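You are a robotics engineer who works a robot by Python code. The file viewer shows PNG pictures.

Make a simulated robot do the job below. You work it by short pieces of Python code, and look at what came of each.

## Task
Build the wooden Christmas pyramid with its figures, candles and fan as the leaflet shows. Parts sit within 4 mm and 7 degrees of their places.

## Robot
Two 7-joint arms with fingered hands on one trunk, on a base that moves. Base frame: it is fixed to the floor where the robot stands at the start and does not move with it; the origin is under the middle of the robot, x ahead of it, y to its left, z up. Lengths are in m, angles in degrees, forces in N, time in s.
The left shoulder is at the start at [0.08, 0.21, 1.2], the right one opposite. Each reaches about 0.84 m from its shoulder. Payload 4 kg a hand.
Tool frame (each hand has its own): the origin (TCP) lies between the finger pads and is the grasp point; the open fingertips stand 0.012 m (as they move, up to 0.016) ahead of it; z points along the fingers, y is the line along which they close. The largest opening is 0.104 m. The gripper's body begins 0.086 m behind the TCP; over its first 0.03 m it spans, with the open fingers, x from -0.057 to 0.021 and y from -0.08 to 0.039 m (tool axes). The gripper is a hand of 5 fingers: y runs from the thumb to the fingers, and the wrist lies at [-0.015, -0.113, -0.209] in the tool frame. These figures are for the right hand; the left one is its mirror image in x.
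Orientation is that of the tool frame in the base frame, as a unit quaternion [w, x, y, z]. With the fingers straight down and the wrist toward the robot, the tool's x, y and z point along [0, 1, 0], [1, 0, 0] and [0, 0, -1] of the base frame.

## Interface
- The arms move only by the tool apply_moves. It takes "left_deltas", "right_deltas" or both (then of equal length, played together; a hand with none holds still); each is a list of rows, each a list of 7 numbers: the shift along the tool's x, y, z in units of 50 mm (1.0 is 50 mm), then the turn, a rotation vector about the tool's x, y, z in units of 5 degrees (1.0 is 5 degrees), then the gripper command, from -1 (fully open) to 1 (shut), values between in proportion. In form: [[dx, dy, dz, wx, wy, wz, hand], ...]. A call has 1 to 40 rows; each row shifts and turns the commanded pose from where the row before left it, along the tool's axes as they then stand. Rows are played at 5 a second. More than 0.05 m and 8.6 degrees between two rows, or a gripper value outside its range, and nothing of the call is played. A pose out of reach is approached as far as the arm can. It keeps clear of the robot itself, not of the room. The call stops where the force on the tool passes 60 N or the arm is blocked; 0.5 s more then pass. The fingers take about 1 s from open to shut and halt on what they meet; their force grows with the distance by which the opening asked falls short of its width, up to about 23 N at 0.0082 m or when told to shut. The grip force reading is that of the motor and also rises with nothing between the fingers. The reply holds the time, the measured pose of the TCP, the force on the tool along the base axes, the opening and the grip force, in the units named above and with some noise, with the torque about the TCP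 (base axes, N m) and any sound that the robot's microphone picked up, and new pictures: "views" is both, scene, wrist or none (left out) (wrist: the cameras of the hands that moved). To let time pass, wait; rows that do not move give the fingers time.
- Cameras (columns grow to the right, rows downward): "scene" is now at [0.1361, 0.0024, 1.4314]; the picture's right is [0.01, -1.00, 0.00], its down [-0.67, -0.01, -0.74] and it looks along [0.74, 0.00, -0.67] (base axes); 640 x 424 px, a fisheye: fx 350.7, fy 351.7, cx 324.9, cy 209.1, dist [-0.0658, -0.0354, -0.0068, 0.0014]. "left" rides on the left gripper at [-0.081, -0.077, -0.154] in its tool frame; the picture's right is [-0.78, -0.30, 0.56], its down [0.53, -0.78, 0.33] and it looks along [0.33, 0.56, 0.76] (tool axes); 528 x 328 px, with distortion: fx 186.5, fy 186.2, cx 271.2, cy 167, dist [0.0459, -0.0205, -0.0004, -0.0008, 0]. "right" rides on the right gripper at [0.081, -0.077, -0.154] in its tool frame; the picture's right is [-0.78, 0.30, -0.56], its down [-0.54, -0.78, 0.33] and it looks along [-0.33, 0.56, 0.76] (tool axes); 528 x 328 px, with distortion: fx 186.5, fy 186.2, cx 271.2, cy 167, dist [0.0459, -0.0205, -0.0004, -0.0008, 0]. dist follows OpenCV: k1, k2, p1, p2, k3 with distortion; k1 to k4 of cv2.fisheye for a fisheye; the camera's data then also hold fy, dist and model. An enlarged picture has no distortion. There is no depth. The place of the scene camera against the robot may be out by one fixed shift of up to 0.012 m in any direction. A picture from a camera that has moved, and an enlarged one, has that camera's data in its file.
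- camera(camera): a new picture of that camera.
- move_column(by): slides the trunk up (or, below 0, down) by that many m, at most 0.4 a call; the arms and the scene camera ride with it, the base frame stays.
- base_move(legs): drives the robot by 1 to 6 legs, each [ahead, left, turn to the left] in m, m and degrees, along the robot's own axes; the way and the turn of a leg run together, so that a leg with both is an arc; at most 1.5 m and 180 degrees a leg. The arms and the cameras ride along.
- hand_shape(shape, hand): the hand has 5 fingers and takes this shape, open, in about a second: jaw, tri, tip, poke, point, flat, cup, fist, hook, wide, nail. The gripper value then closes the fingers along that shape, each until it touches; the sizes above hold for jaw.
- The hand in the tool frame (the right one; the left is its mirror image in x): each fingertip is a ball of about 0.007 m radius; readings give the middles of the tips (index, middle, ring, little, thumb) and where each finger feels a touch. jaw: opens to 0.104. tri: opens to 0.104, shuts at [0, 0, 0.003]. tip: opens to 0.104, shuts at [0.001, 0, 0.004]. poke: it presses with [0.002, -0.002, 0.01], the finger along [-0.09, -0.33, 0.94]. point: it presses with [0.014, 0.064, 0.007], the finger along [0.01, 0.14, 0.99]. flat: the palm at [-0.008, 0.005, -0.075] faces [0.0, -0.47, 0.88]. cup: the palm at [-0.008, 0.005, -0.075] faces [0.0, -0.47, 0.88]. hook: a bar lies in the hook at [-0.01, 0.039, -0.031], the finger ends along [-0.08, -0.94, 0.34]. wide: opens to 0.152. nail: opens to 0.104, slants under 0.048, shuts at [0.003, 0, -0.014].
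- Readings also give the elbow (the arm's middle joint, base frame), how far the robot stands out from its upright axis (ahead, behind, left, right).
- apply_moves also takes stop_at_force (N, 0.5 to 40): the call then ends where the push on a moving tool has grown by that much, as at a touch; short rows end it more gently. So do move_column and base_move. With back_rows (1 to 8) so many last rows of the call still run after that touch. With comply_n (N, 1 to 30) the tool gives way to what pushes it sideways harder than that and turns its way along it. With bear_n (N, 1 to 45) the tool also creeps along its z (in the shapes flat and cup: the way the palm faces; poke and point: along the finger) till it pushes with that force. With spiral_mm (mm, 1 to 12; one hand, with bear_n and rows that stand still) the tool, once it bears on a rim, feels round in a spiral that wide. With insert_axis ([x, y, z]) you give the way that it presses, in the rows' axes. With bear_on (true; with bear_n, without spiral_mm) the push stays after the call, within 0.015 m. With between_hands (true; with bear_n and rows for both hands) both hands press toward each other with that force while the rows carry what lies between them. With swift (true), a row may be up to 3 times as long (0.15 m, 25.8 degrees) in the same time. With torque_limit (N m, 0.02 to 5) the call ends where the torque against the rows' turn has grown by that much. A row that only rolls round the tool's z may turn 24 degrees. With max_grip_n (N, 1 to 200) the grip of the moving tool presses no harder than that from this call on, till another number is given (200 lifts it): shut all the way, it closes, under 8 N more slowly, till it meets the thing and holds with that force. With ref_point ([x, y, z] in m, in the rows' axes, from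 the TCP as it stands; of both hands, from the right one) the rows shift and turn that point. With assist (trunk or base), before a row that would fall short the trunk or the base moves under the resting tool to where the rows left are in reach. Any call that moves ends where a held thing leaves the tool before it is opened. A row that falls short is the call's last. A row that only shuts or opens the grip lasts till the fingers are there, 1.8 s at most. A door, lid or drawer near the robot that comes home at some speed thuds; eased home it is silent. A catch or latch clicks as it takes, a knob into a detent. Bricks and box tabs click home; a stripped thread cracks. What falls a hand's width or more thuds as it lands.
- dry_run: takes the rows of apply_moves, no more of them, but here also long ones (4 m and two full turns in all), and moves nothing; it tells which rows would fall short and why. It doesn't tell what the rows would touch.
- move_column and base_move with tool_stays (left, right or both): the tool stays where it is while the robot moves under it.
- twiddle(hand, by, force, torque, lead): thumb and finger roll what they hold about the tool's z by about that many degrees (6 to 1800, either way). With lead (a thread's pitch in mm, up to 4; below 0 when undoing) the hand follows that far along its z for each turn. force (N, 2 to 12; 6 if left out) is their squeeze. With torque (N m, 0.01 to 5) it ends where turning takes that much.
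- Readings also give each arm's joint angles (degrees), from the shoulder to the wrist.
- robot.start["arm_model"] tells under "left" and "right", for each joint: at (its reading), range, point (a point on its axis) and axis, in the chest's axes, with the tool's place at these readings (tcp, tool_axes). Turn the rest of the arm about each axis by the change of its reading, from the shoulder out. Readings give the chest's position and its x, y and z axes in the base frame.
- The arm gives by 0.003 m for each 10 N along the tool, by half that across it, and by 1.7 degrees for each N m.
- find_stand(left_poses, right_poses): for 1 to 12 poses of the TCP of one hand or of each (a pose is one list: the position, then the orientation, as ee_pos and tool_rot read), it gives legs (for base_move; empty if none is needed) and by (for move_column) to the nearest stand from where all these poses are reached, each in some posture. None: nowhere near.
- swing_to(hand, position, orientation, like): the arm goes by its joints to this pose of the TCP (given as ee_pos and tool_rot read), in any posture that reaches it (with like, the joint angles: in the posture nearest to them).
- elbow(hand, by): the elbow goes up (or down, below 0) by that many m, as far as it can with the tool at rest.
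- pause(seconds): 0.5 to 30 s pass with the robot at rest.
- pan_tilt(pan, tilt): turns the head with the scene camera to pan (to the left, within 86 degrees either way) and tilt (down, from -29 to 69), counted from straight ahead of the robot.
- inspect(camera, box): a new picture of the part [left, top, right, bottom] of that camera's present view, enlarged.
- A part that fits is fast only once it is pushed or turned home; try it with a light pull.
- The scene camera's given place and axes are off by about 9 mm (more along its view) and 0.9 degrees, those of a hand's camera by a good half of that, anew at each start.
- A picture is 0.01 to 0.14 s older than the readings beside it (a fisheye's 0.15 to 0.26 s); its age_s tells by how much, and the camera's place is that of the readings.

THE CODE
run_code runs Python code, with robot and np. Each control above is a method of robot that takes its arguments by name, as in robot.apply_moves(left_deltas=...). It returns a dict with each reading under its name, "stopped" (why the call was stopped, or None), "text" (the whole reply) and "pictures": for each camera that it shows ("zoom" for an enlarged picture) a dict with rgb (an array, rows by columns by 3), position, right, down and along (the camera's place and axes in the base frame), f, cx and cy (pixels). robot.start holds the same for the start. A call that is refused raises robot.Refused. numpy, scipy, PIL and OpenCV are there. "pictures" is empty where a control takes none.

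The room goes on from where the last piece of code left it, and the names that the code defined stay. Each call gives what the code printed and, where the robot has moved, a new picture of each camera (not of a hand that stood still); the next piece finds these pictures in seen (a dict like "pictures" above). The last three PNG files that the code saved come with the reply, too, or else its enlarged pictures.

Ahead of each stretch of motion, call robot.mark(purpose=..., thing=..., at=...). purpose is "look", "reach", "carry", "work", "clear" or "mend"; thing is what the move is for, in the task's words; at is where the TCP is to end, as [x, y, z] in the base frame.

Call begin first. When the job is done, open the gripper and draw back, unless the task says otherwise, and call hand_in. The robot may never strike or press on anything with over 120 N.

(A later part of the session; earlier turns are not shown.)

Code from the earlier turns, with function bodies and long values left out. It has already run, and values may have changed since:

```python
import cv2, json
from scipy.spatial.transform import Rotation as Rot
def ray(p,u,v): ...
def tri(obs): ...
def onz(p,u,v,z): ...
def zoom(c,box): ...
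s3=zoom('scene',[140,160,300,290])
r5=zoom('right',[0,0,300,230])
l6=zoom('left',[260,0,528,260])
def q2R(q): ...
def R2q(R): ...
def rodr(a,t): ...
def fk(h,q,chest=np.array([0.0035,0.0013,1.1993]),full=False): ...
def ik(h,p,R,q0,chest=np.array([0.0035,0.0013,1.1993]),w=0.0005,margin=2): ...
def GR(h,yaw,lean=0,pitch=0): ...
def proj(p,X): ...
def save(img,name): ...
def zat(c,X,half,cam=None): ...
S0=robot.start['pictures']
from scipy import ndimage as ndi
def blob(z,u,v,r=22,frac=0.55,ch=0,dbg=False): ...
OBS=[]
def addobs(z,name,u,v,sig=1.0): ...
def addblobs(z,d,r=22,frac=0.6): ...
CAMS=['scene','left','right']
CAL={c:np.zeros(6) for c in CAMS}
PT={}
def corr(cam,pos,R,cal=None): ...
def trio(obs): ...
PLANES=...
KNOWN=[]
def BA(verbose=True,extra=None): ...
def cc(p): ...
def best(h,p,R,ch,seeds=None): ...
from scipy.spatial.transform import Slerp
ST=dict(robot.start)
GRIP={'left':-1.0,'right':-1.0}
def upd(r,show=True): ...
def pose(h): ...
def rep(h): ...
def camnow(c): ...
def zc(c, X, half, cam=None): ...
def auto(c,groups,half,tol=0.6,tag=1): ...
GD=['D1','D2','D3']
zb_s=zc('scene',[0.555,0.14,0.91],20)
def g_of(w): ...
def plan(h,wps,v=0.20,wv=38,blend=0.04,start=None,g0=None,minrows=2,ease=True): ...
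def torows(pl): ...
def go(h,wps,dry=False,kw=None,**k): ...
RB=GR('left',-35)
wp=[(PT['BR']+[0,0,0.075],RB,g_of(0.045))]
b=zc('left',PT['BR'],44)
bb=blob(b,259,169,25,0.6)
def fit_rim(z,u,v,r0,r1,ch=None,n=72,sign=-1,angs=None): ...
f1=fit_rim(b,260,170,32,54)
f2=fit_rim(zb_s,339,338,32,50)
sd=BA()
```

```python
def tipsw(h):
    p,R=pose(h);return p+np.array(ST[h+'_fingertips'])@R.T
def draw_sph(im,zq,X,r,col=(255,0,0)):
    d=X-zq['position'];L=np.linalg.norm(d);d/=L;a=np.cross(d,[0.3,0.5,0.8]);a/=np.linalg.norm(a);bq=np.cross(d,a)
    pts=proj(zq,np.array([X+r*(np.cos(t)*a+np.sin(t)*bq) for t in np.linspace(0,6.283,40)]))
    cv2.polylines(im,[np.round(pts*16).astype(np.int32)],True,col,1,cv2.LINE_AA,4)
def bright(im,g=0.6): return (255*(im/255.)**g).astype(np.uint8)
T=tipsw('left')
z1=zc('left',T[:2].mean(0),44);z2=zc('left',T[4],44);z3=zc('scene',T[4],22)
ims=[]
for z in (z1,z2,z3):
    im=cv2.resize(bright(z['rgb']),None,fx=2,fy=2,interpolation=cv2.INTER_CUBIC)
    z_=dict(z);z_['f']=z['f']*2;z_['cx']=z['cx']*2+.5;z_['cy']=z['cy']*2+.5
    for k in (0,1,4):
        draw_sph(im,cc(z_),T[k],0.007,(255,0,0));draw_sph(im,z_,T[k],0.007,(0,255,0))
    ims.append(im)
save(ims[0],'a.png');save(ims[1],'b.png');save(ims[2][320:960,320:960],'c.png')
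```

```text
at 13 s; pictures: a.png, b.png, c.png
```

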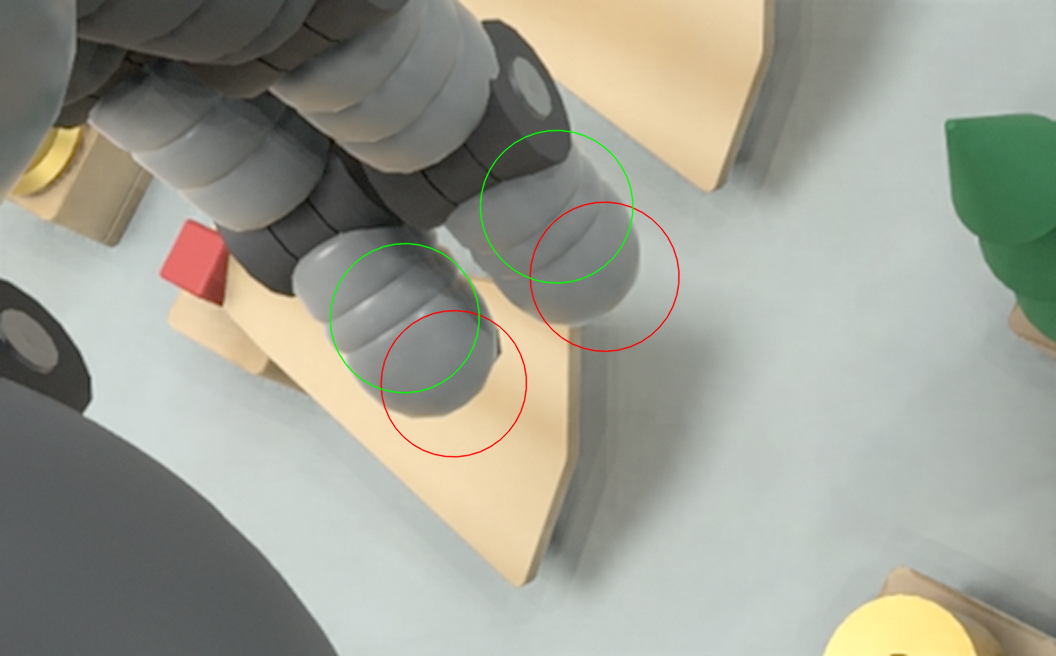

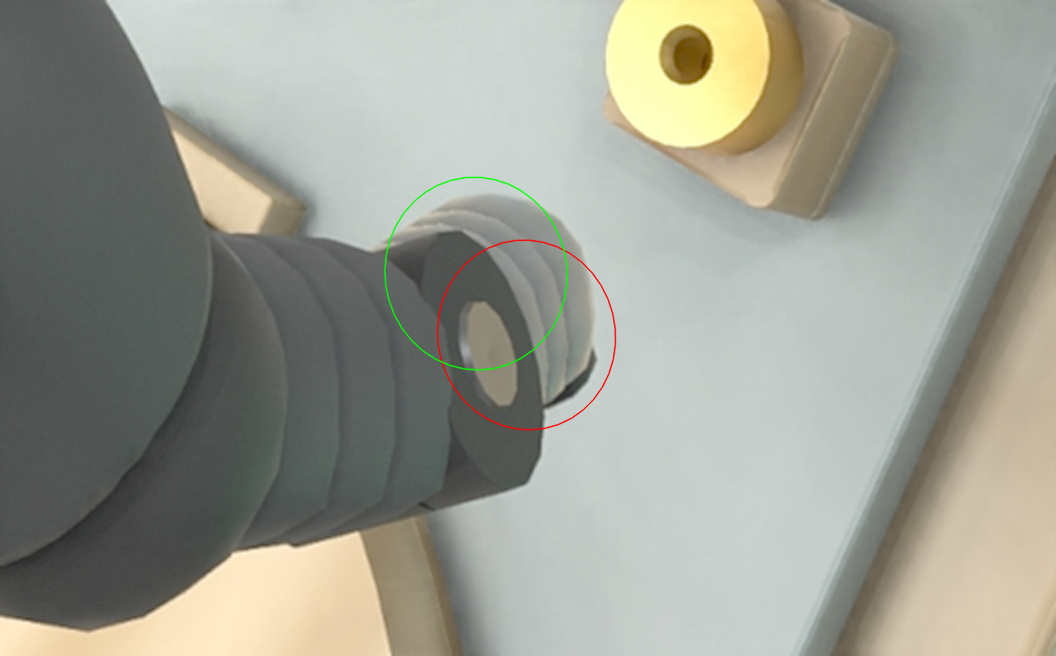

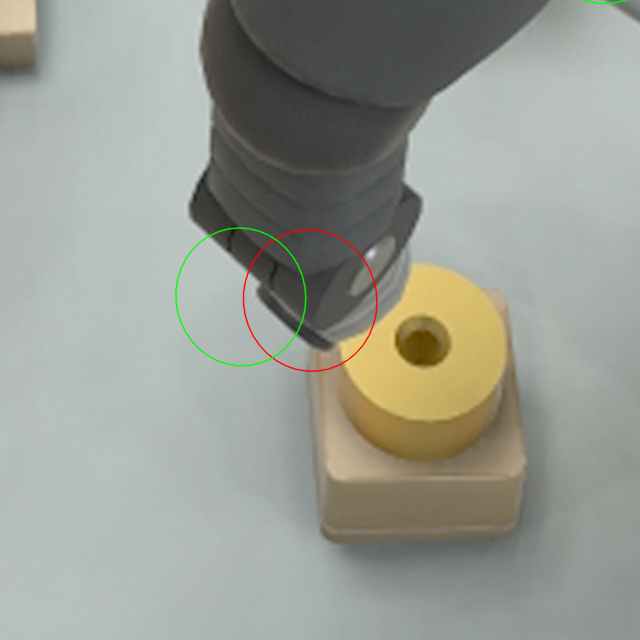

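```python
def addknown(z,u,v,X,sig):
    addobs(z,'K',u,v,sig);KNOWN.append((OBS.pop(),np.array(X)))
addknown(z1,567/2,253/2,T[0],4);addknown(z1,426/2,346/2,T[1],4);addknown(z2,495/2,295/2,T[4],6);addknown(z3,(342+320)/2,(270+320)/2,T[4],5)
FS={c:0.0 for c in CAMS}
from scipy.sparse import lil_matrix
def BA(verbose=True,sp=0.0004,sr=0.06,sf=0.0005,sodo=(0.003,0.2),extra=None):
    global STN
    cnt={}
    for o in OBS: cnt.setdefault(o['name'],set()).add(tuple(np.round(o['pos'],2)))
    names=[n for n in cnt if len(cnt[n])>=2];idx={n:i for i,n in enumerate(names)}
    ob=[o for o in OBS if o['name'] in idx]
    X0=np.array([trio([o for o in ob if o['name']==n]) for n in names])
    allo=ob+[k[0] for k in KNOWN]
    keys=[(o['cam'],)+tuple(np.round(o['pos'],4)) for o in allo];uk=sorted(set(keys));si=np.array([uk.index(k) for k in keys]);ns=len(uk)
    pos=np.array([o['pos'] for o in allo]);Rn=np.array([o['R'] for o in allo]);xy=np.array([o['xy'] for o in allo]);w=np.array([o['f']/o['sig'] for o in allo]);ci=np.array([CAMS.index(o['cam']) for o in allo]);pi=np.array([idx[o['name']] for o in ob])
    s0=np.array([any(np.allclose(o['pos'],S0[c]['position']) for c in CAMS) for o in allo]).astype(float)
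    KX=np.array([k[1] for k in KNOWN]).reshape(-1,3)
    pri=np.r_[[.008]*3+[.010]*3,[.003]*3+[.006]*3,[.003]*3+[.006]*3,[sf]*3,sodo[0],sodo[0],np.radians(sodo[1]),np.tile([sp]*3+[np.radians(sr)]*3,ns)]
    npar=len(pri)
    def rep_(x):
        cal=x[:18].reshape(3,6);fs=x[18:21];od=x[21:24];stn=x[24:npar].reshape(-1,6);X=x[npar:].reshape(-1,3)
        W=np.vstack([X[pi],KX]);W=W+s0[:,None]*np.c_[od[0]-od[2]*W[:,1],od[1]+od[2]*W[:,0],0*W[:,0]]
        dR=Rot.from_rotvec(cal[ci,3:]+stn[si,3:]).as_matrix()
        c=np.einsum('nji,nj->ni',Rn,W-pos)-cal[ci,:3]-stn[si,:3];c=np.einsum('nji,nj->ni',dR,c)
        return (c[:,:2]/c[:,2:]*(1+fs[ci])[:,None]-xy)*w[:,None]
    def f(x):
        X=x[npar:].reshape(-1,3);e=rep_(x);n=np.linalg.norm(e,axis=1,keepdims=True);e=e/np.sqrt(np.sqrt(1+(n/2.5)**2))
        r=[e.ravel(),x[:npar]/pri]
        for pl in PLANES:
            ii=[idx[n] for n in pl if n in idx]
            if len(ii)>1:r.append((X[ii,2]-X[ii,2].mean())/0.0002)
        if extra: r.append(np.array(extra({n:X[idx[n]] for n in names})))
        return np.concatenate(r)
    x=np.r_[np.concatenate([CAL[c] for c in CAMS]),np.zeros(npar-18),X0.ravel()]
    for it in range(6):
        r0=f(x);J=np.array([(f(x+1e-6*e)-r0)/1e-6 for e in np.eye(len(x))]).T
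        dx=np.linalg.solve(J.T@J,-J.T@r0);x=x+dx
        if np.abs(dx).max()<2e-5:break
    for i,c in enumerate(CAMS):CAL[c]=x[6*i:6*i+6];FS[c]=x[18+i]
    for n in names:PT[n]=x[npar:].reshape(-1,3)[idx[n]]
    STN={k:x[24:npar].reshape(-1,6)[i] for i,k in enumerate(uk)}
    sd=np.sqrt(np.diag(np.linalg.inv(J.T@J)));e=np.linalg.norm(rep_(x),axis=1)
    if verbose:
        for i,c in enumerate(CAMS):print(c,'mm',(CAL[c][:3]*1e3).round(1),'deg',np.degrees(CAL[c][3:]).round(2),'sd',(sd[6*i:6*i+3]*1e3).round(1),np.degrees(sd[6*i+3:6*i+6]).round(2),'f%',round(FS[c]*100,2),'rms',np.sqrt(np.mean(e[ci==i]**2)).round(2))
        stn=x[24:npar].reshape(-1,6)
        print('cost',round(float(r0@r0),1),'odo',(x[21:23]*1e3).round(1),np.degrees(x[23]).round(2),'stn rms',(np.sqrt((stn[:,:3]**2).mean())*1e3).round(2),np.degrees(np.sqrt((stn[:,3:]**2).mean())).round(3),'worst',[(allo[i]['name'],allo[i]['cam'],float(e[i].round(1))) for i in np.argsort(-e)[:4]])
    return {n:sd[npar:].reshape(-1,3)[idx[n]] for n in names}
for kw in [dict(sp=1e-5,sr=1e-3,sf=1e-5,sodo=(1e-5,1e-3)),dict(sp=1e-5,sr=1e-3,sf=1e-5),dict(sp=1e-5,sr=1e-3,sf=0.01,sodo=(1e-5,1e-3)),dict(sf=1e-5,sodo=(1e-5,1e-3),sr=0.1),dict(sf=0.005,sr=0.1)]:
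    print(kw);sd=BA(**kw)
    for n in ['B0','BR']:print('   ',n,PT[n],(sd[n]*1e3).round(1))
```

```text
{'sp': 1e-05, 'sr': 0.001, 'sf': 1e-05, 'sodo': (1e-05, 0.001)}
scene mm [-6.1 13.5 14.7] deg [ 0.54 -0.31 -0.3 ] sd [1.  1.4 0.9] [0.1  0.07 0.03] f% -0.0 rms 0.48
left mm [-2.9 -0.2 -2.5] deg [ 0.99  0.15 -0.5 ] sd [0.5 0.7 1. ] [0.08 0.07 0.04] f% 0.0 rms 0.72
right mm [-1.1 -2.5  1.6] deg [ 0.08  0.19 -0.65] sd [1.4 1.3 1.3] [0.12 0.15 0.1 ] f% 0.0 rms 0.45
cost 72.9 odo [-0. -0.] -0.0 stn rms 0.0 0.0 worst [('K', 'left', 1.8), ('K', 'scene', 1.7), ('Pfr', 'left', 1.5), ('Cf', 'left', 1.5)]
    B0 [0.6074 0.2825 0.9084] [0.6 0.5 1.1]
    BR [0.5462 0.139  0.9176] [0.9 0.4 1.8]
{'sp': 1e-05, 'sr': 0.001, 'sf': 1e-05}
scene mm [-4.8 11.7 13.7] deg [ 0.33 -0.4  -0.2 ] sd [1.2 1.5 1. ] [0.12 0.12 0.05] f% -0.0 rms 0.53
left mm [-2.5 -0.8 -4.6] deg [ 0.8   0.22 -0.39] sd [0.5 0.7 1.2] [0.14 0.07 0.06] f% 0.0 rms 0.51
right mm [-1.1 -1.7 -0.1] deg [-0.09  0.07 -0.61] sd [1.4 1.3 1.4] [0.13 0.17 0.11] f% 0.0 rms 0.41
cost 54.5 odo [-0.6 -0.6] -0.02 stn rms 0.0 0.0 worst [('K', 'scene', 2.1), ('K', 'left', 1.4), ('D2', 'right', 1.3), ('Cf', 'left', 1.1)]
    B0 [0.6045 0.282  0.9114] [0.9 0.6 1.3]
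    BR [0.5434 0.1391 0.9206] [1.1 0.5 1.9]
{'sp': 1e-05, 'sr': 0.001, 'sf': 0.01, 'sodo': (1e-05, 0.001)}
scene mm [-6.2 13.3 15.3] deg [ 0.5 -0.3 -0.3] sd [1.  1.4 2.3] [0.1  0.07 0.03] f% -0.02 rms 0.47
left mm [-2.9 -0.1 -3. ] deg [ 1.    0.18 -0.51] sd [0.5 0.7 1.3] [0.08 0.07 0.04] f% 0.29 rms 0.64
right mm [-1.6 -1.5 -0.8] deg [ 0.21  0.2  -0.62] sd [1.5 1.4 1.7] [0.13 0.15 0.1 ] f% 0.93 rms 0.44
cost 67.5 odo [-0. -0.] -0.0 stn rms 0.0 0.0 worst [('K', 'left', 1.8), ('K', 'scene', 1.6), ('Pfr', 'left', 1.3), ('Cf', 'left', 1.2)]
    B0 [0.6076 0.2825 0.908 ] [0.6 0.5 1.1]
    BR [0.5463 0.1391 0.9172] [1.  0.5 1.8]
{'sf': 1e-05, 'sodo': (1e-05, 0.001), 'sr': 0.1}
scene mm [-2.5 11.9 13.2] deg [ 0.37 -0.62 -0.04] sd [1.4 1.8 1.5] [0.16 0.15 0.13] f% 0.0 rms 0.24
left mm [-2.4 -1.3 -4.3] deg [ 0.74  0.17 -0.32] sd [0.7 0.9 1.6] [0.16 0.11 0.12] f% 0.0 rms 0.31
right mm [-1.  -1.1  0.6] deg [ 0.01 -0.   -0.5 ] sd [1.6 1.5 1.7] [0.16 0.18 0.16] f% 0.0 rms 0.28
cost 32.9 odo [-0. -0.] -0.0 stn rms 0.1 0.036 worst [('K', 'left', 1.3), ('K', 'scene', 1.2), ('K', 'left', 0.9), ('T4', 'right', 0.7)]
    B0 [0.6047 0.2821 0.9116] [1.3 0.8 1.8]
    BR [0.5436 0.1391 0.9204] [1.4 0.5 2.3]
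{'sf': 0.005, 'sr': 0.1}
scene mm [-2.3 11.9 13.1] deg [ 0.36 -0.64 -0.04] sd [1.5 1.8 2.6] [0.16 0.17 0.14] f% 0.05 rms 0.25
left mm [-2.3 -1.3 -4.4] deg [ 0.71  0.17 -0.31] sd [0.7 0.9 1.8] [0.18 0.11 0.13] f% 0.03 rms 0.3
right mm [-1.2 -0.8  0.3] deg [ 0.04 -0.02 -0.5 ] sd [1.7 1.5 1.9] [0.18 0.19 0.16] f% 0.13 rms 0.29
cost 32.3 odo [-0.4 -0.3] 0.01 stn rms 0.09 0.033 worst [('K', 'left', 1.4), ('K', 'scene', 1.2), ('K', 'left', 0.8), ('T4', 'right', 0.7)]
    B0 [0.6045 0.2821 0.9118] [1.4 0.8 2. ]
    BR [0.5435 0.1392 0.9205] [1.5 0.6 2.5]
at 13 s; pictures: none, as the robot has not moved
```

```python
BAK=dict(sp=0.0003,sr=0.07,sf=0.001,sodo=(0.0007,0.05))
sd=BA(**BAK);print(PT['BR'],PT['B0'])
def camtool(h):
    # TCP pose implied by the hand camera's reported place (second reading of the same pose)
    cam=camnow(h);s=-1 if h=='left' else 1
    Rc=np.array([cam['right'],cam['down'],cam['along']]).T
    p,R=pose(h);return R.T@(cam['position']-p),R.T@Rc
print(camtool('left'))
tgt=PT['BR']+[0,0,0.0015]-RB[:,1]*0.0014
r=go('left',[(tgt+[0,0,0.025],RB,g_of(0.038)),(tgt,RB,g_of(0.036),0.06)],v=0.12,blend=0.01)
print(camtool('left'),ST['left_fingertips'])
b=zc('left',PT['BR'],44);a=zc('scene',PT['BR'],25)
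```

```text
scene mm [-2.5 12.1 13.2] deg [ 0.38 -0.6  -0.07] sd [1.4 1.8 1.6] [0.15 0.14 0.12] f% -0.0 rms 0.3
left mm [-2.4 -1.2 -4.4] deg [ 0.74  0.16 -0.35] sd [0.7 0.8 1.6] [0.16 0.09 0.11] f% 0.01 rms 0.32
right mm [-1.  -1.   0.5] deg [ 0.03 -0.   -0.53] sd [1.6 1.5 1.7] [0.15 0.18 0.15] f% 0.01 rms 0.3
cost 35.4 odo [-0.3 -0.2] -0.0 stn rms 0.07 0.024 worst [('K', 'scene', 1.7), ('K', 'left', 1.4), ('K', 'left', 0.8), ('D2', 'right', 0.8)]
[0.5435 0.1391 0.9205] [0.6046 0.2821 0.9116]
(array([-0.0819, -0.0766, -0.1542]), array([[-0.7764,  0.534 ,  0.3348],
       [-0.2964, -0.778 ,  0.5539],
       [ 0.5563,  0.3306,  0.7624]]))
left p [0.543  0.1385 0.921 ] F [-0.5, 1.0, -0.6] T [0.01, 0.02, 0.01] w 0.0368 gf 0.1 q [23.0, 57.4, -91.1, 105.4, 31.2, -71.2, 48.0] el [0.4223, 0.5137, 1.0816] t 14.1
  err mm [ 0.6 -1.4 -1. ] deg [-0.2  0.   0. ]
(array([-0.0822, -0.078 , -0.1557]), array([[-0.7751,  0.5355,  0.3356],
       [-0.2952, -0.7762,  0.5571],
       [ 0.5588,  0.3327,  0.7597]])) [[-0.0089, 0.0253, 0.0036], [0.0087, 0.0251, 0.0033], [0.025, -0.0075, -0.0565], [0.0364, -0.009, -0.0617], [-0.0002, -0.0261, 0.0026]]
at 14 s; pictures: scene, left, 085_zoom.png, 087_zoom.png
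```

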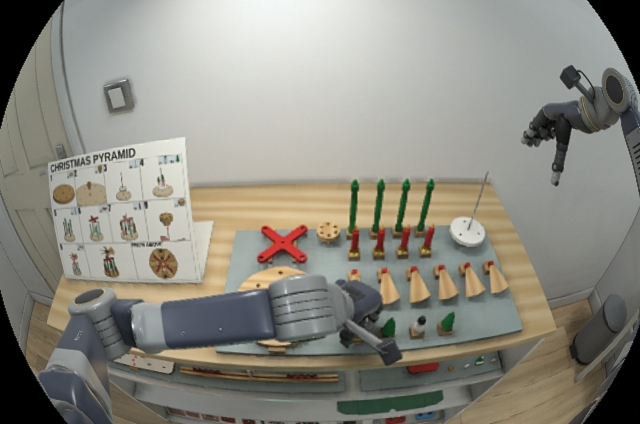

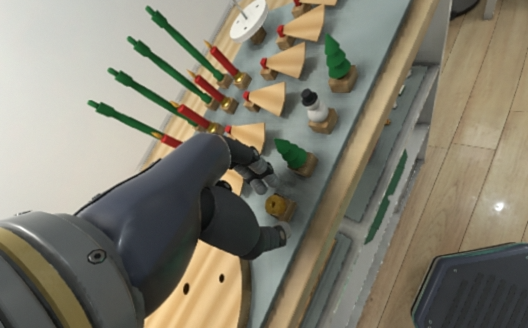

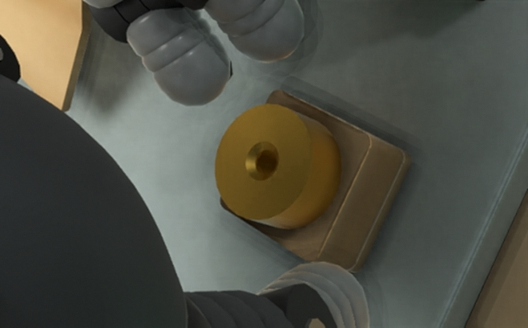

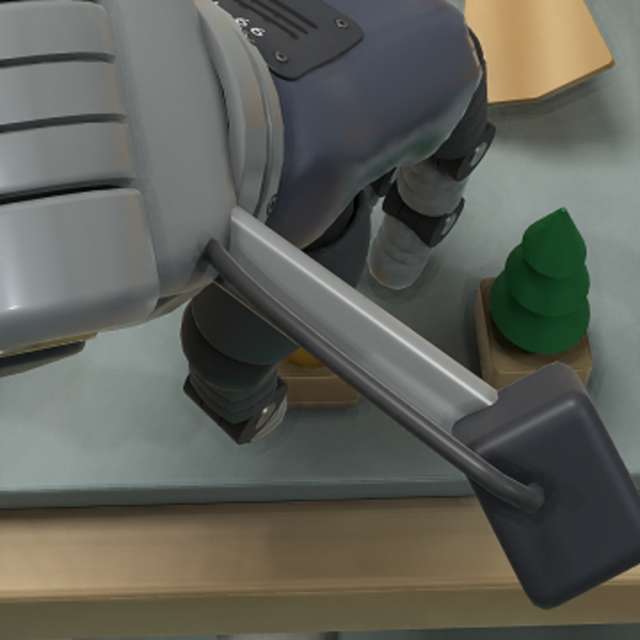

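```python
CT={'left':[],'right':[]}
def mirror(t,R):
    M=np.diag([-1.,1,1]);return M@t,M@R@M
for h,st in [('left',robot.start),('right',robot.start)]:
    p=np.array(st[h+'_ee_pos']);R=q2R(st[h+'_tool_rot']);cam=S0[h]
    CT[h].append((R.T@(cam['position']-p),R.T@np.array([cam['right'],cam['down'],cam['along']]).T))
CT['left'].append(camtool('left'));CT['right'].append(camtool('right'))
CT['left'].append((np.array([-0.0819,-0.0766,-0.1542]),np.array([[-0.7764,0.534,0.3348],[-0.2964,-0.778,0.5539],[0.5563,0.3306,0.7624]])))
def ctmean(h):
    L=list(CT[h])+[mirror(*x) for x in CT['left' if h=='right' else 'right']]
    return np.mean([x[0] for x in L],0),Rot.from_matrix(np.array([x[1] for x in L])).mean().as_matrix()
def cpose(h,cam=None):
    cam=cam or camnow(h);t,Q=ctmean(h);Rc=np.array([cam['right'],cam['down'],cam['along']]).T
    R=Rot.from_matrix(Rc@Q.T).as_matrix();return cam['position']-R@t,R
print(ctmean('left'),cpose('left')[0],pose('left')[0],tgt)
def ring(X,r,n=48,ax=(0,0,1)):
    ax=np.array(ax,float);ax/=np.linalg.norm(ax);a=np.cross(ax,[0,1,0.]) if abs(ax[1])<0.9 else np.cross(ax,[1.,0,0]);a/=np.linalg.norm(a);b_=np.cross(ax,a)
    return np.array([X+r*(np.cos(t)*a+np.sin(t)*b_) for t in np.linspace(0,2*np.pi,n+1)])
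def over(z,curves,scale=2,g=0.7,pts=(),crop=None):
    im=cv2.resize(bright(z['rgb'],g),None,fx=scale,fy=scale,interpolation=cv2.INTER_CUBIC);zq=cc(z)
    cols=[(255,0,0),(0,255,255),(255,0,255),(0,0,255),(255,255,0)]
    for i,cv in enumerate(curves):
        uv=(proj(zq,cv)+0.5)*scale-0.5;cv2.polylines(im,[np.round(uv*16).astype(np.int32)],False,cols[i%5],1,cv2.LINE_AA,4)
    for X in pts:
        u,v=(proj(zq,np.array(X))[0]+0.5)*scale-0.5;cv2.drawMarker(im,(int(round(u)),int(round(v))),(255,0,0),cv2.MARKER_CROSS,10,1)
    return im
save(over(b,[ring(PT['BR'],0.0105),ring(PT['BR']-[0,0,0.01],0.0105)],pts=[PT['BR']]),'a.png')
f3=fit_rim(b,262,161,10,24,sign=1);print(f3)
def ondisc(z,f,zz):
    zq=cc(z);cx,cy,A,B,th=f[:5];t=np.radians(th)
    P=np.array([onz(zq,cx+A/2*np.cos(s)*np.cos(t)-B/2*np.sin(s)*np.sin(t),cy+A/2*np.cos(s)*np.sin(t)+B/2*np.sin(s)*np.cos(t),zz) for s in np.linspace(0,2*np.pi,36,endpoint=False)])
    M=np.c_[2*P[:,:2],np.ones(len(P))];s=np.linalg.lstsq(M,(P[:,:2]**2).sum(1),rcond=None)[0];return np.r_[s[:2],zz],2*np.sqrt(s[2]+s[0]**2+s[1]**2)
print(ondisc(zb_s,f2,PT['BR'][2]))
```

```text
(array([-0.0814, -0.0775, -0.1544]), array([[-0.7754,  0.5354,  0.3348],
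       [-0.2964, -0.7768,  0.5557],
       [ 0.5576,  0.3317,  0.761 ]])) [0.5424 0.1381 0.9226] [0.543  0.1385 0.921 ] [0.5424 0.1399 0.922 ]
(262.61981201171875, 159.73927307128906, 29.955795288085938, 40.466976165771484, 8.554882049560547, 0.6516954499683622)
(array([0.5438, 0.1394, 0.9205]), np.float64(0.01996139581758384))
at 14 s; pictures: a.png
```

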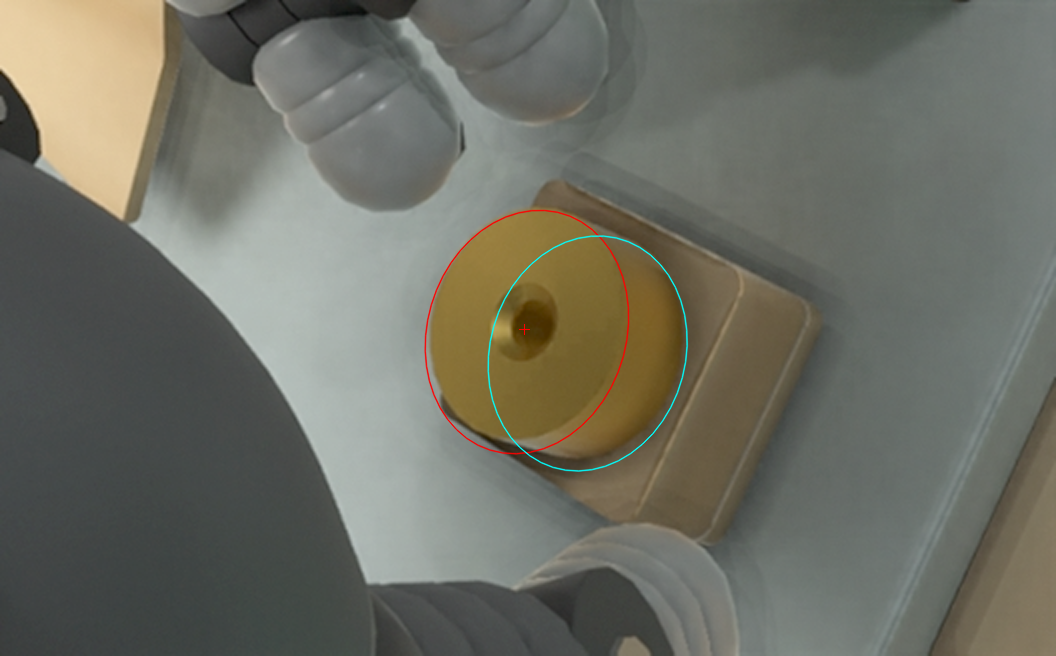

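```python
addobs(b,'BR',262.2,160.7,0.8)
_=auto('left',[['B0','Cr','Pfr','Cf'],GD],45,tol=1.0,tag=3)
sd=BA(**BAK);print(PT['BR'],PT['B0'])
_pose=pose
def pose(h):
    # mean of the two readings of the TCP pose (joint reading and camera place)
    p1,R1=_pose(h);p2,R2=cpose(h)
    return 0.3*p1+0.7*p2,Slerp([0,1],Rot.from_matrix([R1,R2]))([0.7]).as_matrix()[0]
def grip(h,g,n=None,rows=1,**kw):
    if n is not None:kw['max_grip_n']=n
    r=upd(robot.apply_moves(**{h+'_deltas':[[0,0,0,0,0,0,g]]*rows},**kw));GRIP[h]=g;rep(h);print('  tips',ST[h+'_fingertips'],[ (k,v) for k,v in r.items() if 'touch' in k or 'sound' in k]);return r
tgt=PT['BR']+[0,0,0.0012]-RB[:,1]*0.0014
rows=torows(plan('left',[(tgt,RB,g_of(0.028))],minrows=1,ease=False))+[[0,0,0,0,0,0,1]]
r=upd(robot.apply_moves(left_deltas=rows,max_grip_n=10));GRIP['left']=1.0;print(r['text']);print(pose('left')[0],tgt)
```

```text
left B0:-1.5,1.1(1.00) Pfr:0.1,0.3(1.01)
left D1:-1.7,-5.9(0.99) D2:-1.5,-6.9(1.00) D3:-1.3,-6.0(0.99)
scene mm [-2.3 11.6 13. ] deg [ 0.33 -0.61 -0.09] sd [1.4 1.6 1.6] [0.14 0.14 0.11] f% -0.0 rms 0.33
left mm [-2.7 -1.  -4.4] deg [ 0.73  0.25 -0.36] sd [0.6 0.7 1.6] [0.15 0.09 0.1 ] f% -0.02 rms 0.35
right mm [-1.2 -0.7  0.3] deg [ 0.02 -0.01 -0.53] sd [1.5 1.4 1.7] [0.15 0.17 0.14] f% 0.01 rms 0.32
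cost 43.4 odo [-0.3 -0.2] -0.01 stn rms 0.13 0.027 worst [('K', 'scene', 1.9), ('K', 'left', 1.4), ('D2', 'right', 0.8), ('K', 'left', 0.8)]
[0.5429 0.1389 0.9214] [0.6039 0.2818 0.9122]
t: 16.2
left_ee_pos: [0.5431, 0.1396, 0.9245]
left_tool_rot: [0.001, 0.887, 0.462, -0.001]
left_force: [1.1, -0.8, 1.4]
left_ft_torque: [-0.01, 0.0, -0.01]
left_gripper_width: 0.0123
left_gripper_force: 7.6
left_shape: tri
left_fingertips: [[-0.0077, 0.0131, 0.0042], [0.0081, 0.0137, 0.0036], [0.0246, -0.0078, -0.0599], [0.0358, -0.0079, -0.0659], [0.0005, -0.0129, 0.0037]]
left_touch: [[-0.0065, 0.0085, 0.0036], [0.0074, 0.0091, 0.0041], -, -, [0.0007, -0.0077, 0.0054]]
left_joint angles: [23.2, 57.5, -91.0, 105.6, 31.3, -71.3, 47.9]
left_elbow: [0.4207, 0.5134, 1.0825]
right_ee_pos: [0.6911, -0.1706, 1.1898]
right_tool_rot: [-0.062, 0.704, 0.705, 0.062]
right_force: [0.1, -0.5, -0.6]
right_ft_torque: [0.0, -0.04, -0.01]
right_gripper_width: 0.1036
right_gripper_force: 0.0
right_shape: jaw
right_fingertips: [[0.0062, 0.0584, 0.0027], [-0.0108, 0.0591, 0.0041], [-0.028, 0.0595, 0.0005], [-0.0432, 0.0573, -0.0192], [-0.0005, -0.0591, 0.0019]]
right_joint angles: [59.3, 87.3, -52.7, 76.5, 77.0, -87.0, 15.7]
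right_elbow: [0.3413, -0.2909, 1.2148]
left joints allow a turn about the tool's z of: [200.0, -130.0]
trunk travel left (down, up): [-0.62, 0.22]
robot x, y, heading: [0.1172, 0.182, 0.4]
stands out: [0.645, 0.27, 0.391, 0.542]
chest position: [0.1226, 0.1817, 1.2437]
chest axes: [[1.0, 0.0064, -0.0026], [-0.0064, 1.0, 0.0011], [0.0026, -0.0011, 1.0]]
head pan, tilt: [0.4, 41.9]
[0.5424 0.1386 0.923 ] [0.5418 0.1397 0.9226]
at 16 s; pictures: scene, left, 093_zoom.png, 094_zoom.png
```

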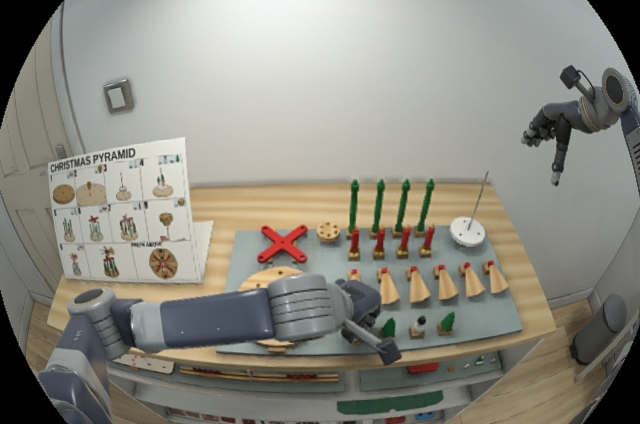

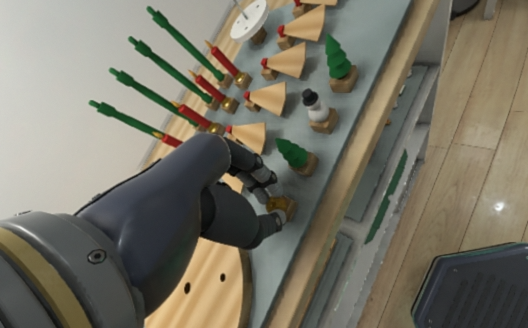

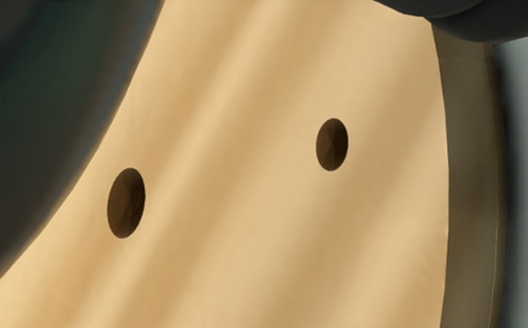

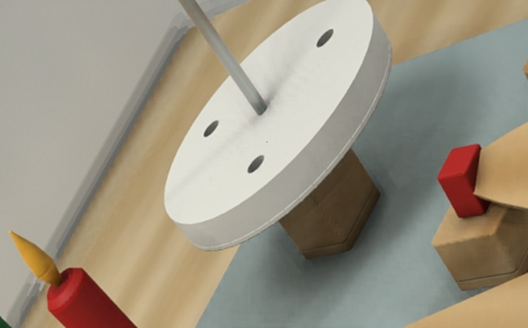

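```python
b0=zc('left',PT['BR'],44);p0,R0_=pose('left');inh=R0_.T@(PT['BR']-p0);print('in hand',inh)
RP=GR('left',-75)
hov=PT['B0']+[0,0,0.010+0.018]-RP@inh
robot.mark(purpose='carry',thing='bearing',at=[float(x) for x in PT['B0']+[0,0,0.010]-RP@inh])
r=go('left',[(p0+[0,0,0.02],RB,1,0.05),(p0+[0,0,0.045],RB,1,0.12),(hov+[0,0,0.025],RP,1),(hov,RP,1,0.08)],blend=0.02)
print(ST['left_touch'])
p,R=pose('left');X=p+R@inh;print(X)
b=zc('left',X-[0,0,0.01],44);a=zc('scene',X-[0,0,0.01],22)
cur=[ring(X,0.01),ring(X-[0,0,0.01],0.01),ring(PT['B0'],0.0063)]
save(over(b,cur,pts=[X]),'a.png');save(over(a,cur,scale=1,pts=[X]),'b.png')
```

```text
in hand [0.0004 0.0003 0.0016]
STOPPED: stopped in row 4 (left hand): the held thing left the tool; the commanded pose is now the measured one
left p [0.541  0.1419 0.9379] F [0.7, -0.1, -0.1] T [0.01, 0.0, -0.02] w 0.0069 gf 10.1 q [22.4, 58.6, -88.5, 106.9, 33.2, -74.4, 47.3] el [0.4263, 0.5108, 1.0921] t 17.3
  err mm [ -62.6 -141.5   -3.6] deg [ 0.3  0.  40.1]
[[-0.0065, 0.0085, 0.0036], [0.0074, 0.0091, 0.0041], None, None, [0.0007, -0.0077, 0.0054]]
[0.5412 0.1406 0.9367]
at 18 s; pictures: scene, left, a.png, b.png
```

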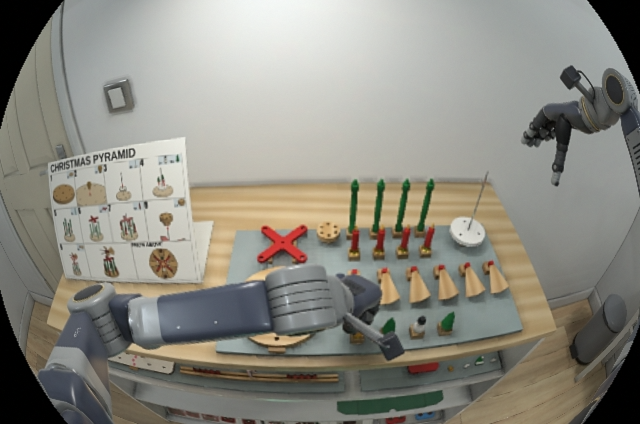

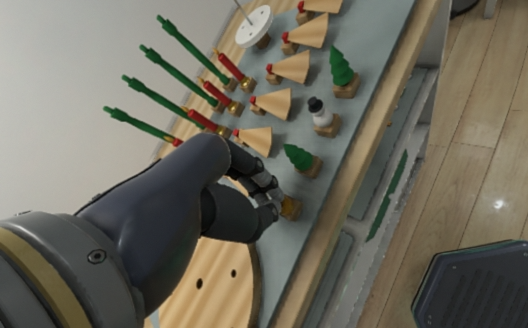

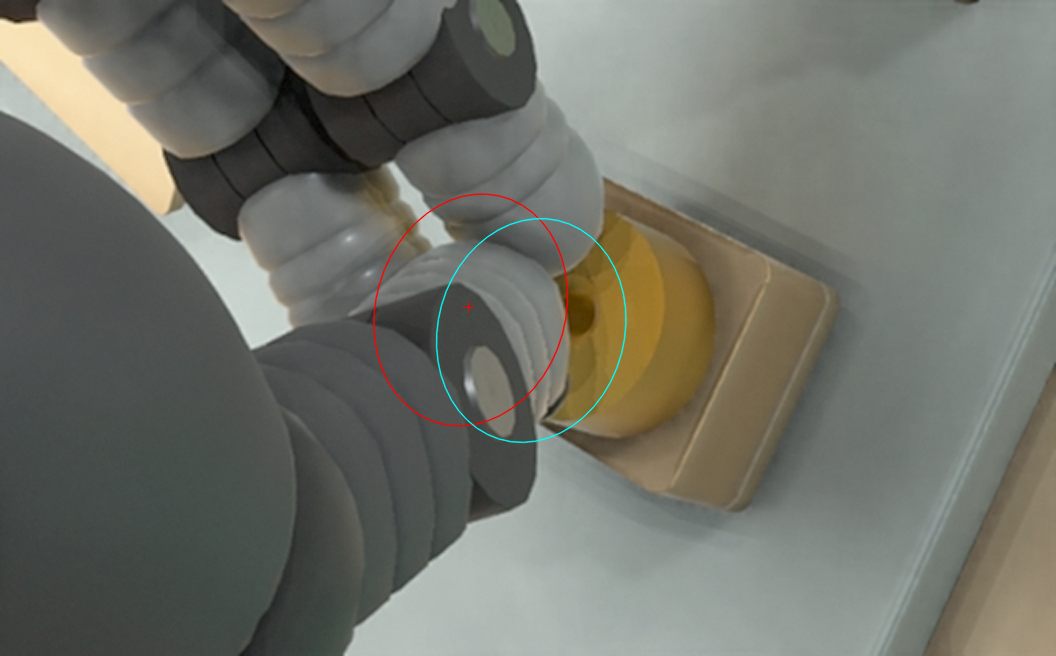

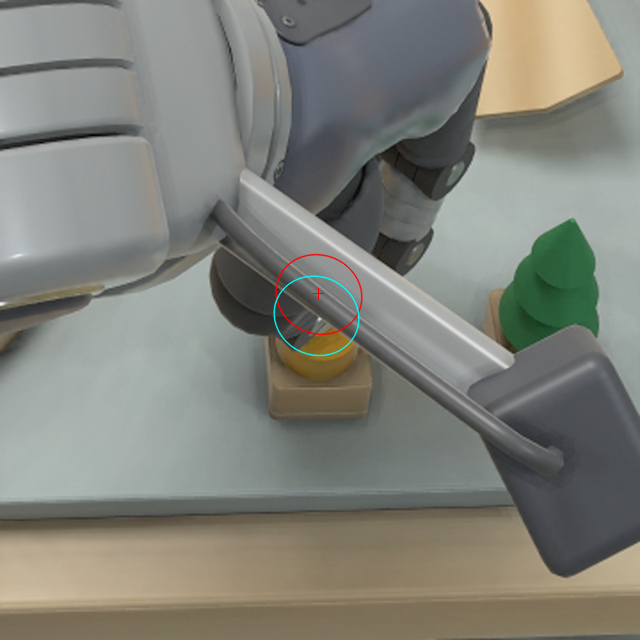

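```python
print(r['text'])
save(over(b0,[ring(PT['BR'],0.01),ring(PT['BR']-[0,0,0.01],0.01)],pts=[PT['BR']]),'a.png')
b=zc('left',PT['BR'],44)
save(over(b,[ring(PT['BR'],0.01),ring(PT['BR']-[0,0,0.01],0.01)],pts=[PT['BR']]),'b.png')
```

```text
t: 17.3
left_ee_pos: [0.541, 0.1419, 0.9379]
left_tool_rot: [-0.003, 0.887, 0.462, 0.001]
left_force: [0.7, -0.1, -0.1]
left_ft_torque: [0.01, 0.0, -0.02]
left_gripper_width: 0.0069
left_gripper_force: 10.1
left_shape: tri
left_fingertips: [[-0.0081, 0.0068, 0.0032], [0.0087, 0.0058, 0.0027], [0.0248, -0.005, -0.0648], [0.0372, -0.0061, -0.0699], [-0.0016, -0.0022, -0.0005]]
left_joint angles: [22.4, 58.6, -88.5, 106.9, 33.2, -74.4, 47.3]
left_elbow: [0.4263, 0.5108, 1.0921]
right_ee_pos: [0.6911, -0.1709, 1.1893]
right_tool_rot: [-0.062, 0.704, 0.705, 0.062]
right_force: [0.0, 0.2, -0.4]
right_ft_torque: [0.03, 0.0, -0.01]
right_gripper_width: 0.1036
right_gripper_force: 0.0
right_shape: jaw
right_fingertips: [[0.0062, 0.0584, 0.0027], [-0.0108, 0.0591, 0.0041], [-0.028, 0.0595, 0.0005], [-0.0432, 0.0573, -0.0192], [-0.0005, -0.0591, 0.0019]]
right_joint angles: [59.4, 87.2, -52.7, 76.5, 77.0, -87.0, 15.7]
right_elbow: [0.3381, -0.2894, 1.2181]
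left joints allow a turn about the tool's z of: [200.0, -130.0]
trunk travel left (down, up): [-0.619, 0.221]
robot x, y, heading: [0.1172, 0.182, 0.4]
stands out: [0.645, 0.27, 0.39, 0.542]
chest position: [0.1228, 0.1817, 1.2437]
chest axes: [[1.0, 0.0065, -0.0028], [-0.0065, 1.0, 0.0011], [0.0028, -0.001, 1.0]]
head pan, tilt: [0.4, 41.9]
stopped in row 4 (left hand): the held thing left the tool; the commanded pose is now the measured one
at 18 s; pictures: a.png, b.png
```

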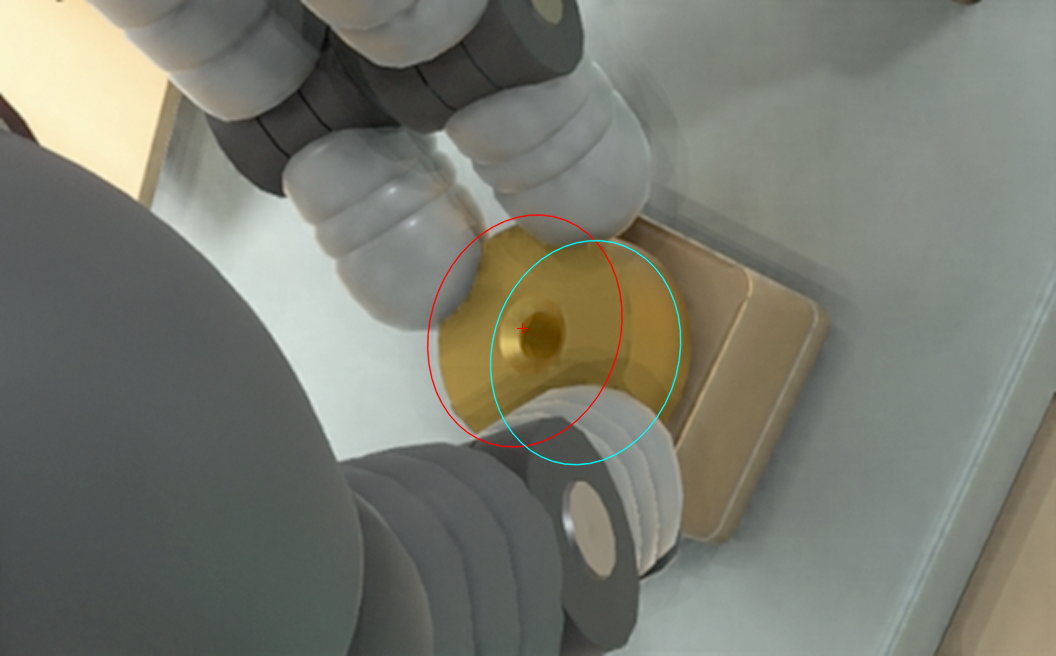

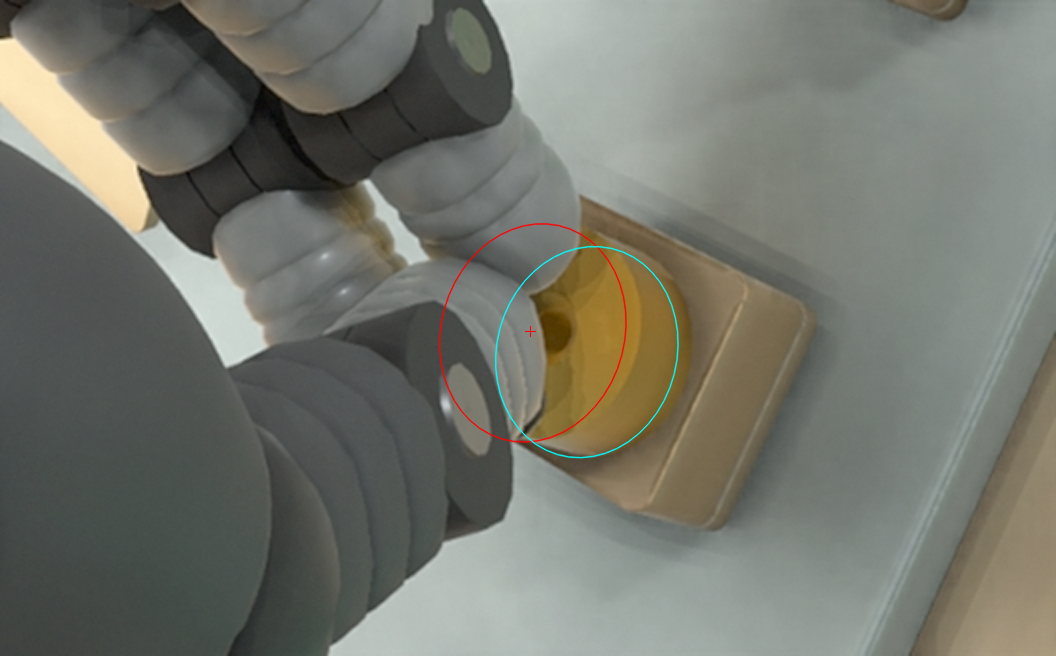

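```python
def upd(r,show=True):
    for h in('left','right'):
        if h+'_ee_pos' in r:ST.pop(h+'_touch',None)
    ST.update({k:v for k,v in r.items() if k not in('pictures','text')})
    if r.get('stopped'):print('STOPPED:',r['stopped'])
    known=set(robot.start)|{'left_touch','right_touch'}
    for ln in r.get('text','').split('\n'):
        k=ln.split(':')[0]
        if k not in known and 'joints allow' not in ln and not ln.startswith('stopped'):print('  >>',ln)
    return r
mpose=pose
EST={}
def pose(h): return EST[h] if h in EST else mpose(h)
def fuse(h,pred,k=0.5):
    p,R=mpose(h);CT[h].append(camtool(h))
    if pred is None or np.linalg.norm(p-pred[0])>0.005: EST[h]=(p,R)
    else: EST[h]=(pred[0]+k*(p-pred[0]),Slerp([0,1],Rot.from_matrix([pred[1],R]))([k]).as_matrix()[0])
def run(h,rows,**kw):
    p,R=pose(h);p=p.copy();L=0
    for w in rows:
        p=p+R@np.array(w[:3])*0.05;R=R@Rot.from_rotvec(np.radians(np.array(w[3:6])*5)).as_matrix();L+=np.linalg.norm(w[:3])*0.05
    r=upd(robot.apply_moves(**{h+'_deltas':rows},**kw));GRIP[h]=rows[-1][6]
    free=not r['stopped'] and not any(k in kw for k in('bear_n','comply_n'))
    fuse(h,(p,R) if free else None,0.4 if L<0.06 else 0.7)
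    m=mpose(h);print(h,'est',pose(h)[0],'meas-pred mm',((m[0]-p)*1e3).round(1),'deg',np.degrees(Rot.from_matrix(m[1]@R.T).as_rotvec()).round(1),'F',ST[h+'_force'],'T',ST[h+'_ft_torque'],'w',ST[h+'_gripper_width'],'gf',ST[h+'_gripper_force'],'q',np.round(ST[h+'_joint angles']).astype(int),'t',ST['t'])
    if ST.get(h+'_touch'):print('  touch',ST[h+'_touch'],'tips',[ST[h+'_fingertips'][i] for i in(0,1,4)])
    return r
def go(h,wps,dry=False,kw=None,then=(),**k):
    rows=torows(plan(h,wps,**k))+[list(x) for x in then]
    if dry:
        r=robot.dry_run(**{h+'_deltas':rows});print(len(rows),'rows:',r['text'].split('\n')[0]);return r
    return run(h,rows,**(kw or {}))
SHUT=[[0,0,0,0,0,0,1]]
robot.mark(purpose='mend',thing='bearing',at=[0.5418,0.1400,0.9198])
p,R=pose('left');print(p)
tgt=np.array([0.5418,0.1398,0.9198])
r=go('left',[(np.r_[tgt[:2],0.934],RB,g_of(0.036)),(tgt,RB,g_of(0.034),0.03)],blend=0)
b=zc('left',PT['BR'],44)
save(over(b,[ring(PT['BR'],0.01),ring(PT['BR']-[0,0,0.01],0.01)],pts=[PT['BR']]),'b.png')
```

```text
[0.5406 0.1405 0.9384]
left est [0.5423 0.1397 0.9197] meas-pred mm [ 1.2 -0.1 -0.2] deg [0.4 0.1 0. ] F [0.1, 0.4, 0.2] T [0.01, 0.02, 0.02] w 0.0339 gf 0.0 q [ 23  56 -91 105  31 -72  47] t 19.1
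at 19 s; pictures: scene, left, b.png
```

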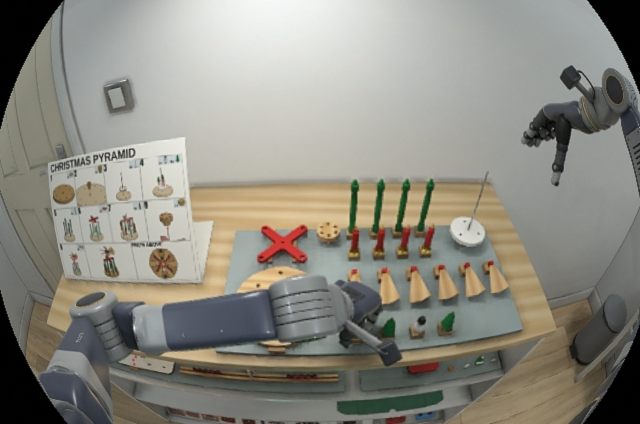

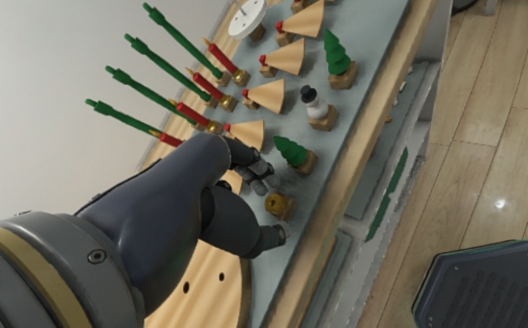

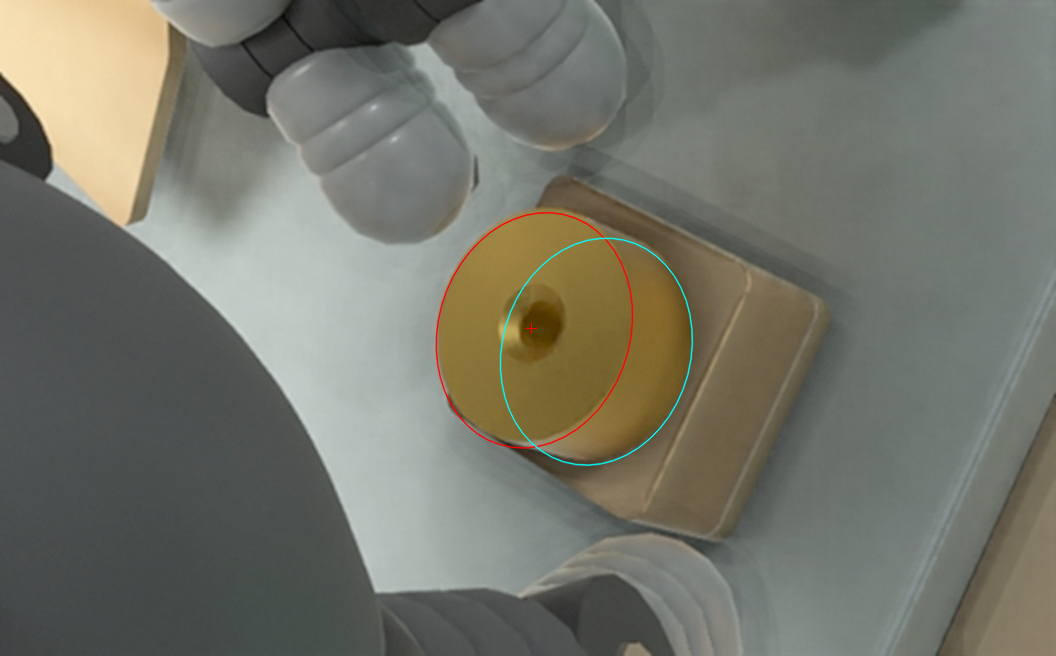

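```python
addobs(b,'BR',531/2-0.25,322.5/2-0.25,0.8)
r=run('left',SHUT,max_grip_n=12)
b0=zc('left',PT['BR'],44)
save(over(b0,[ring(PT['BR'],0.01),ring(PT['BR']-[0,0,0.01],0.01)],pts=[PT['BR']]),'a.png')
```

```text
>> left_mean force: [0.47, -0.76, 0.16]
  >> right_mean force: [0.05, 0.13, 0.17]
left est [0.5426 0.1395 0.9198] meas-pred mm [ 0.8 -0.4  0.1] deg [0.2 0.  0. ] F [1.2, -2.4, -0.8] T [-0.05, 0.01, 0.01] w 0.0115 gf 10.8 q [ 23  56 -91 105  31 -72  47] t 20.8
  touch [[-0.0071, 0.0088, 0.0063], [0.0057, 0.0107, 0.0033], None, None, [0.0013, -0.0074, 0.0022]] tips [[-0.0104, 0.0117, 0.005], [0.0075, 0.0138, 0.0038], [0.0007, -0.013, 0.0029]]
at 21 s; pictures: scene, left, a.png
```

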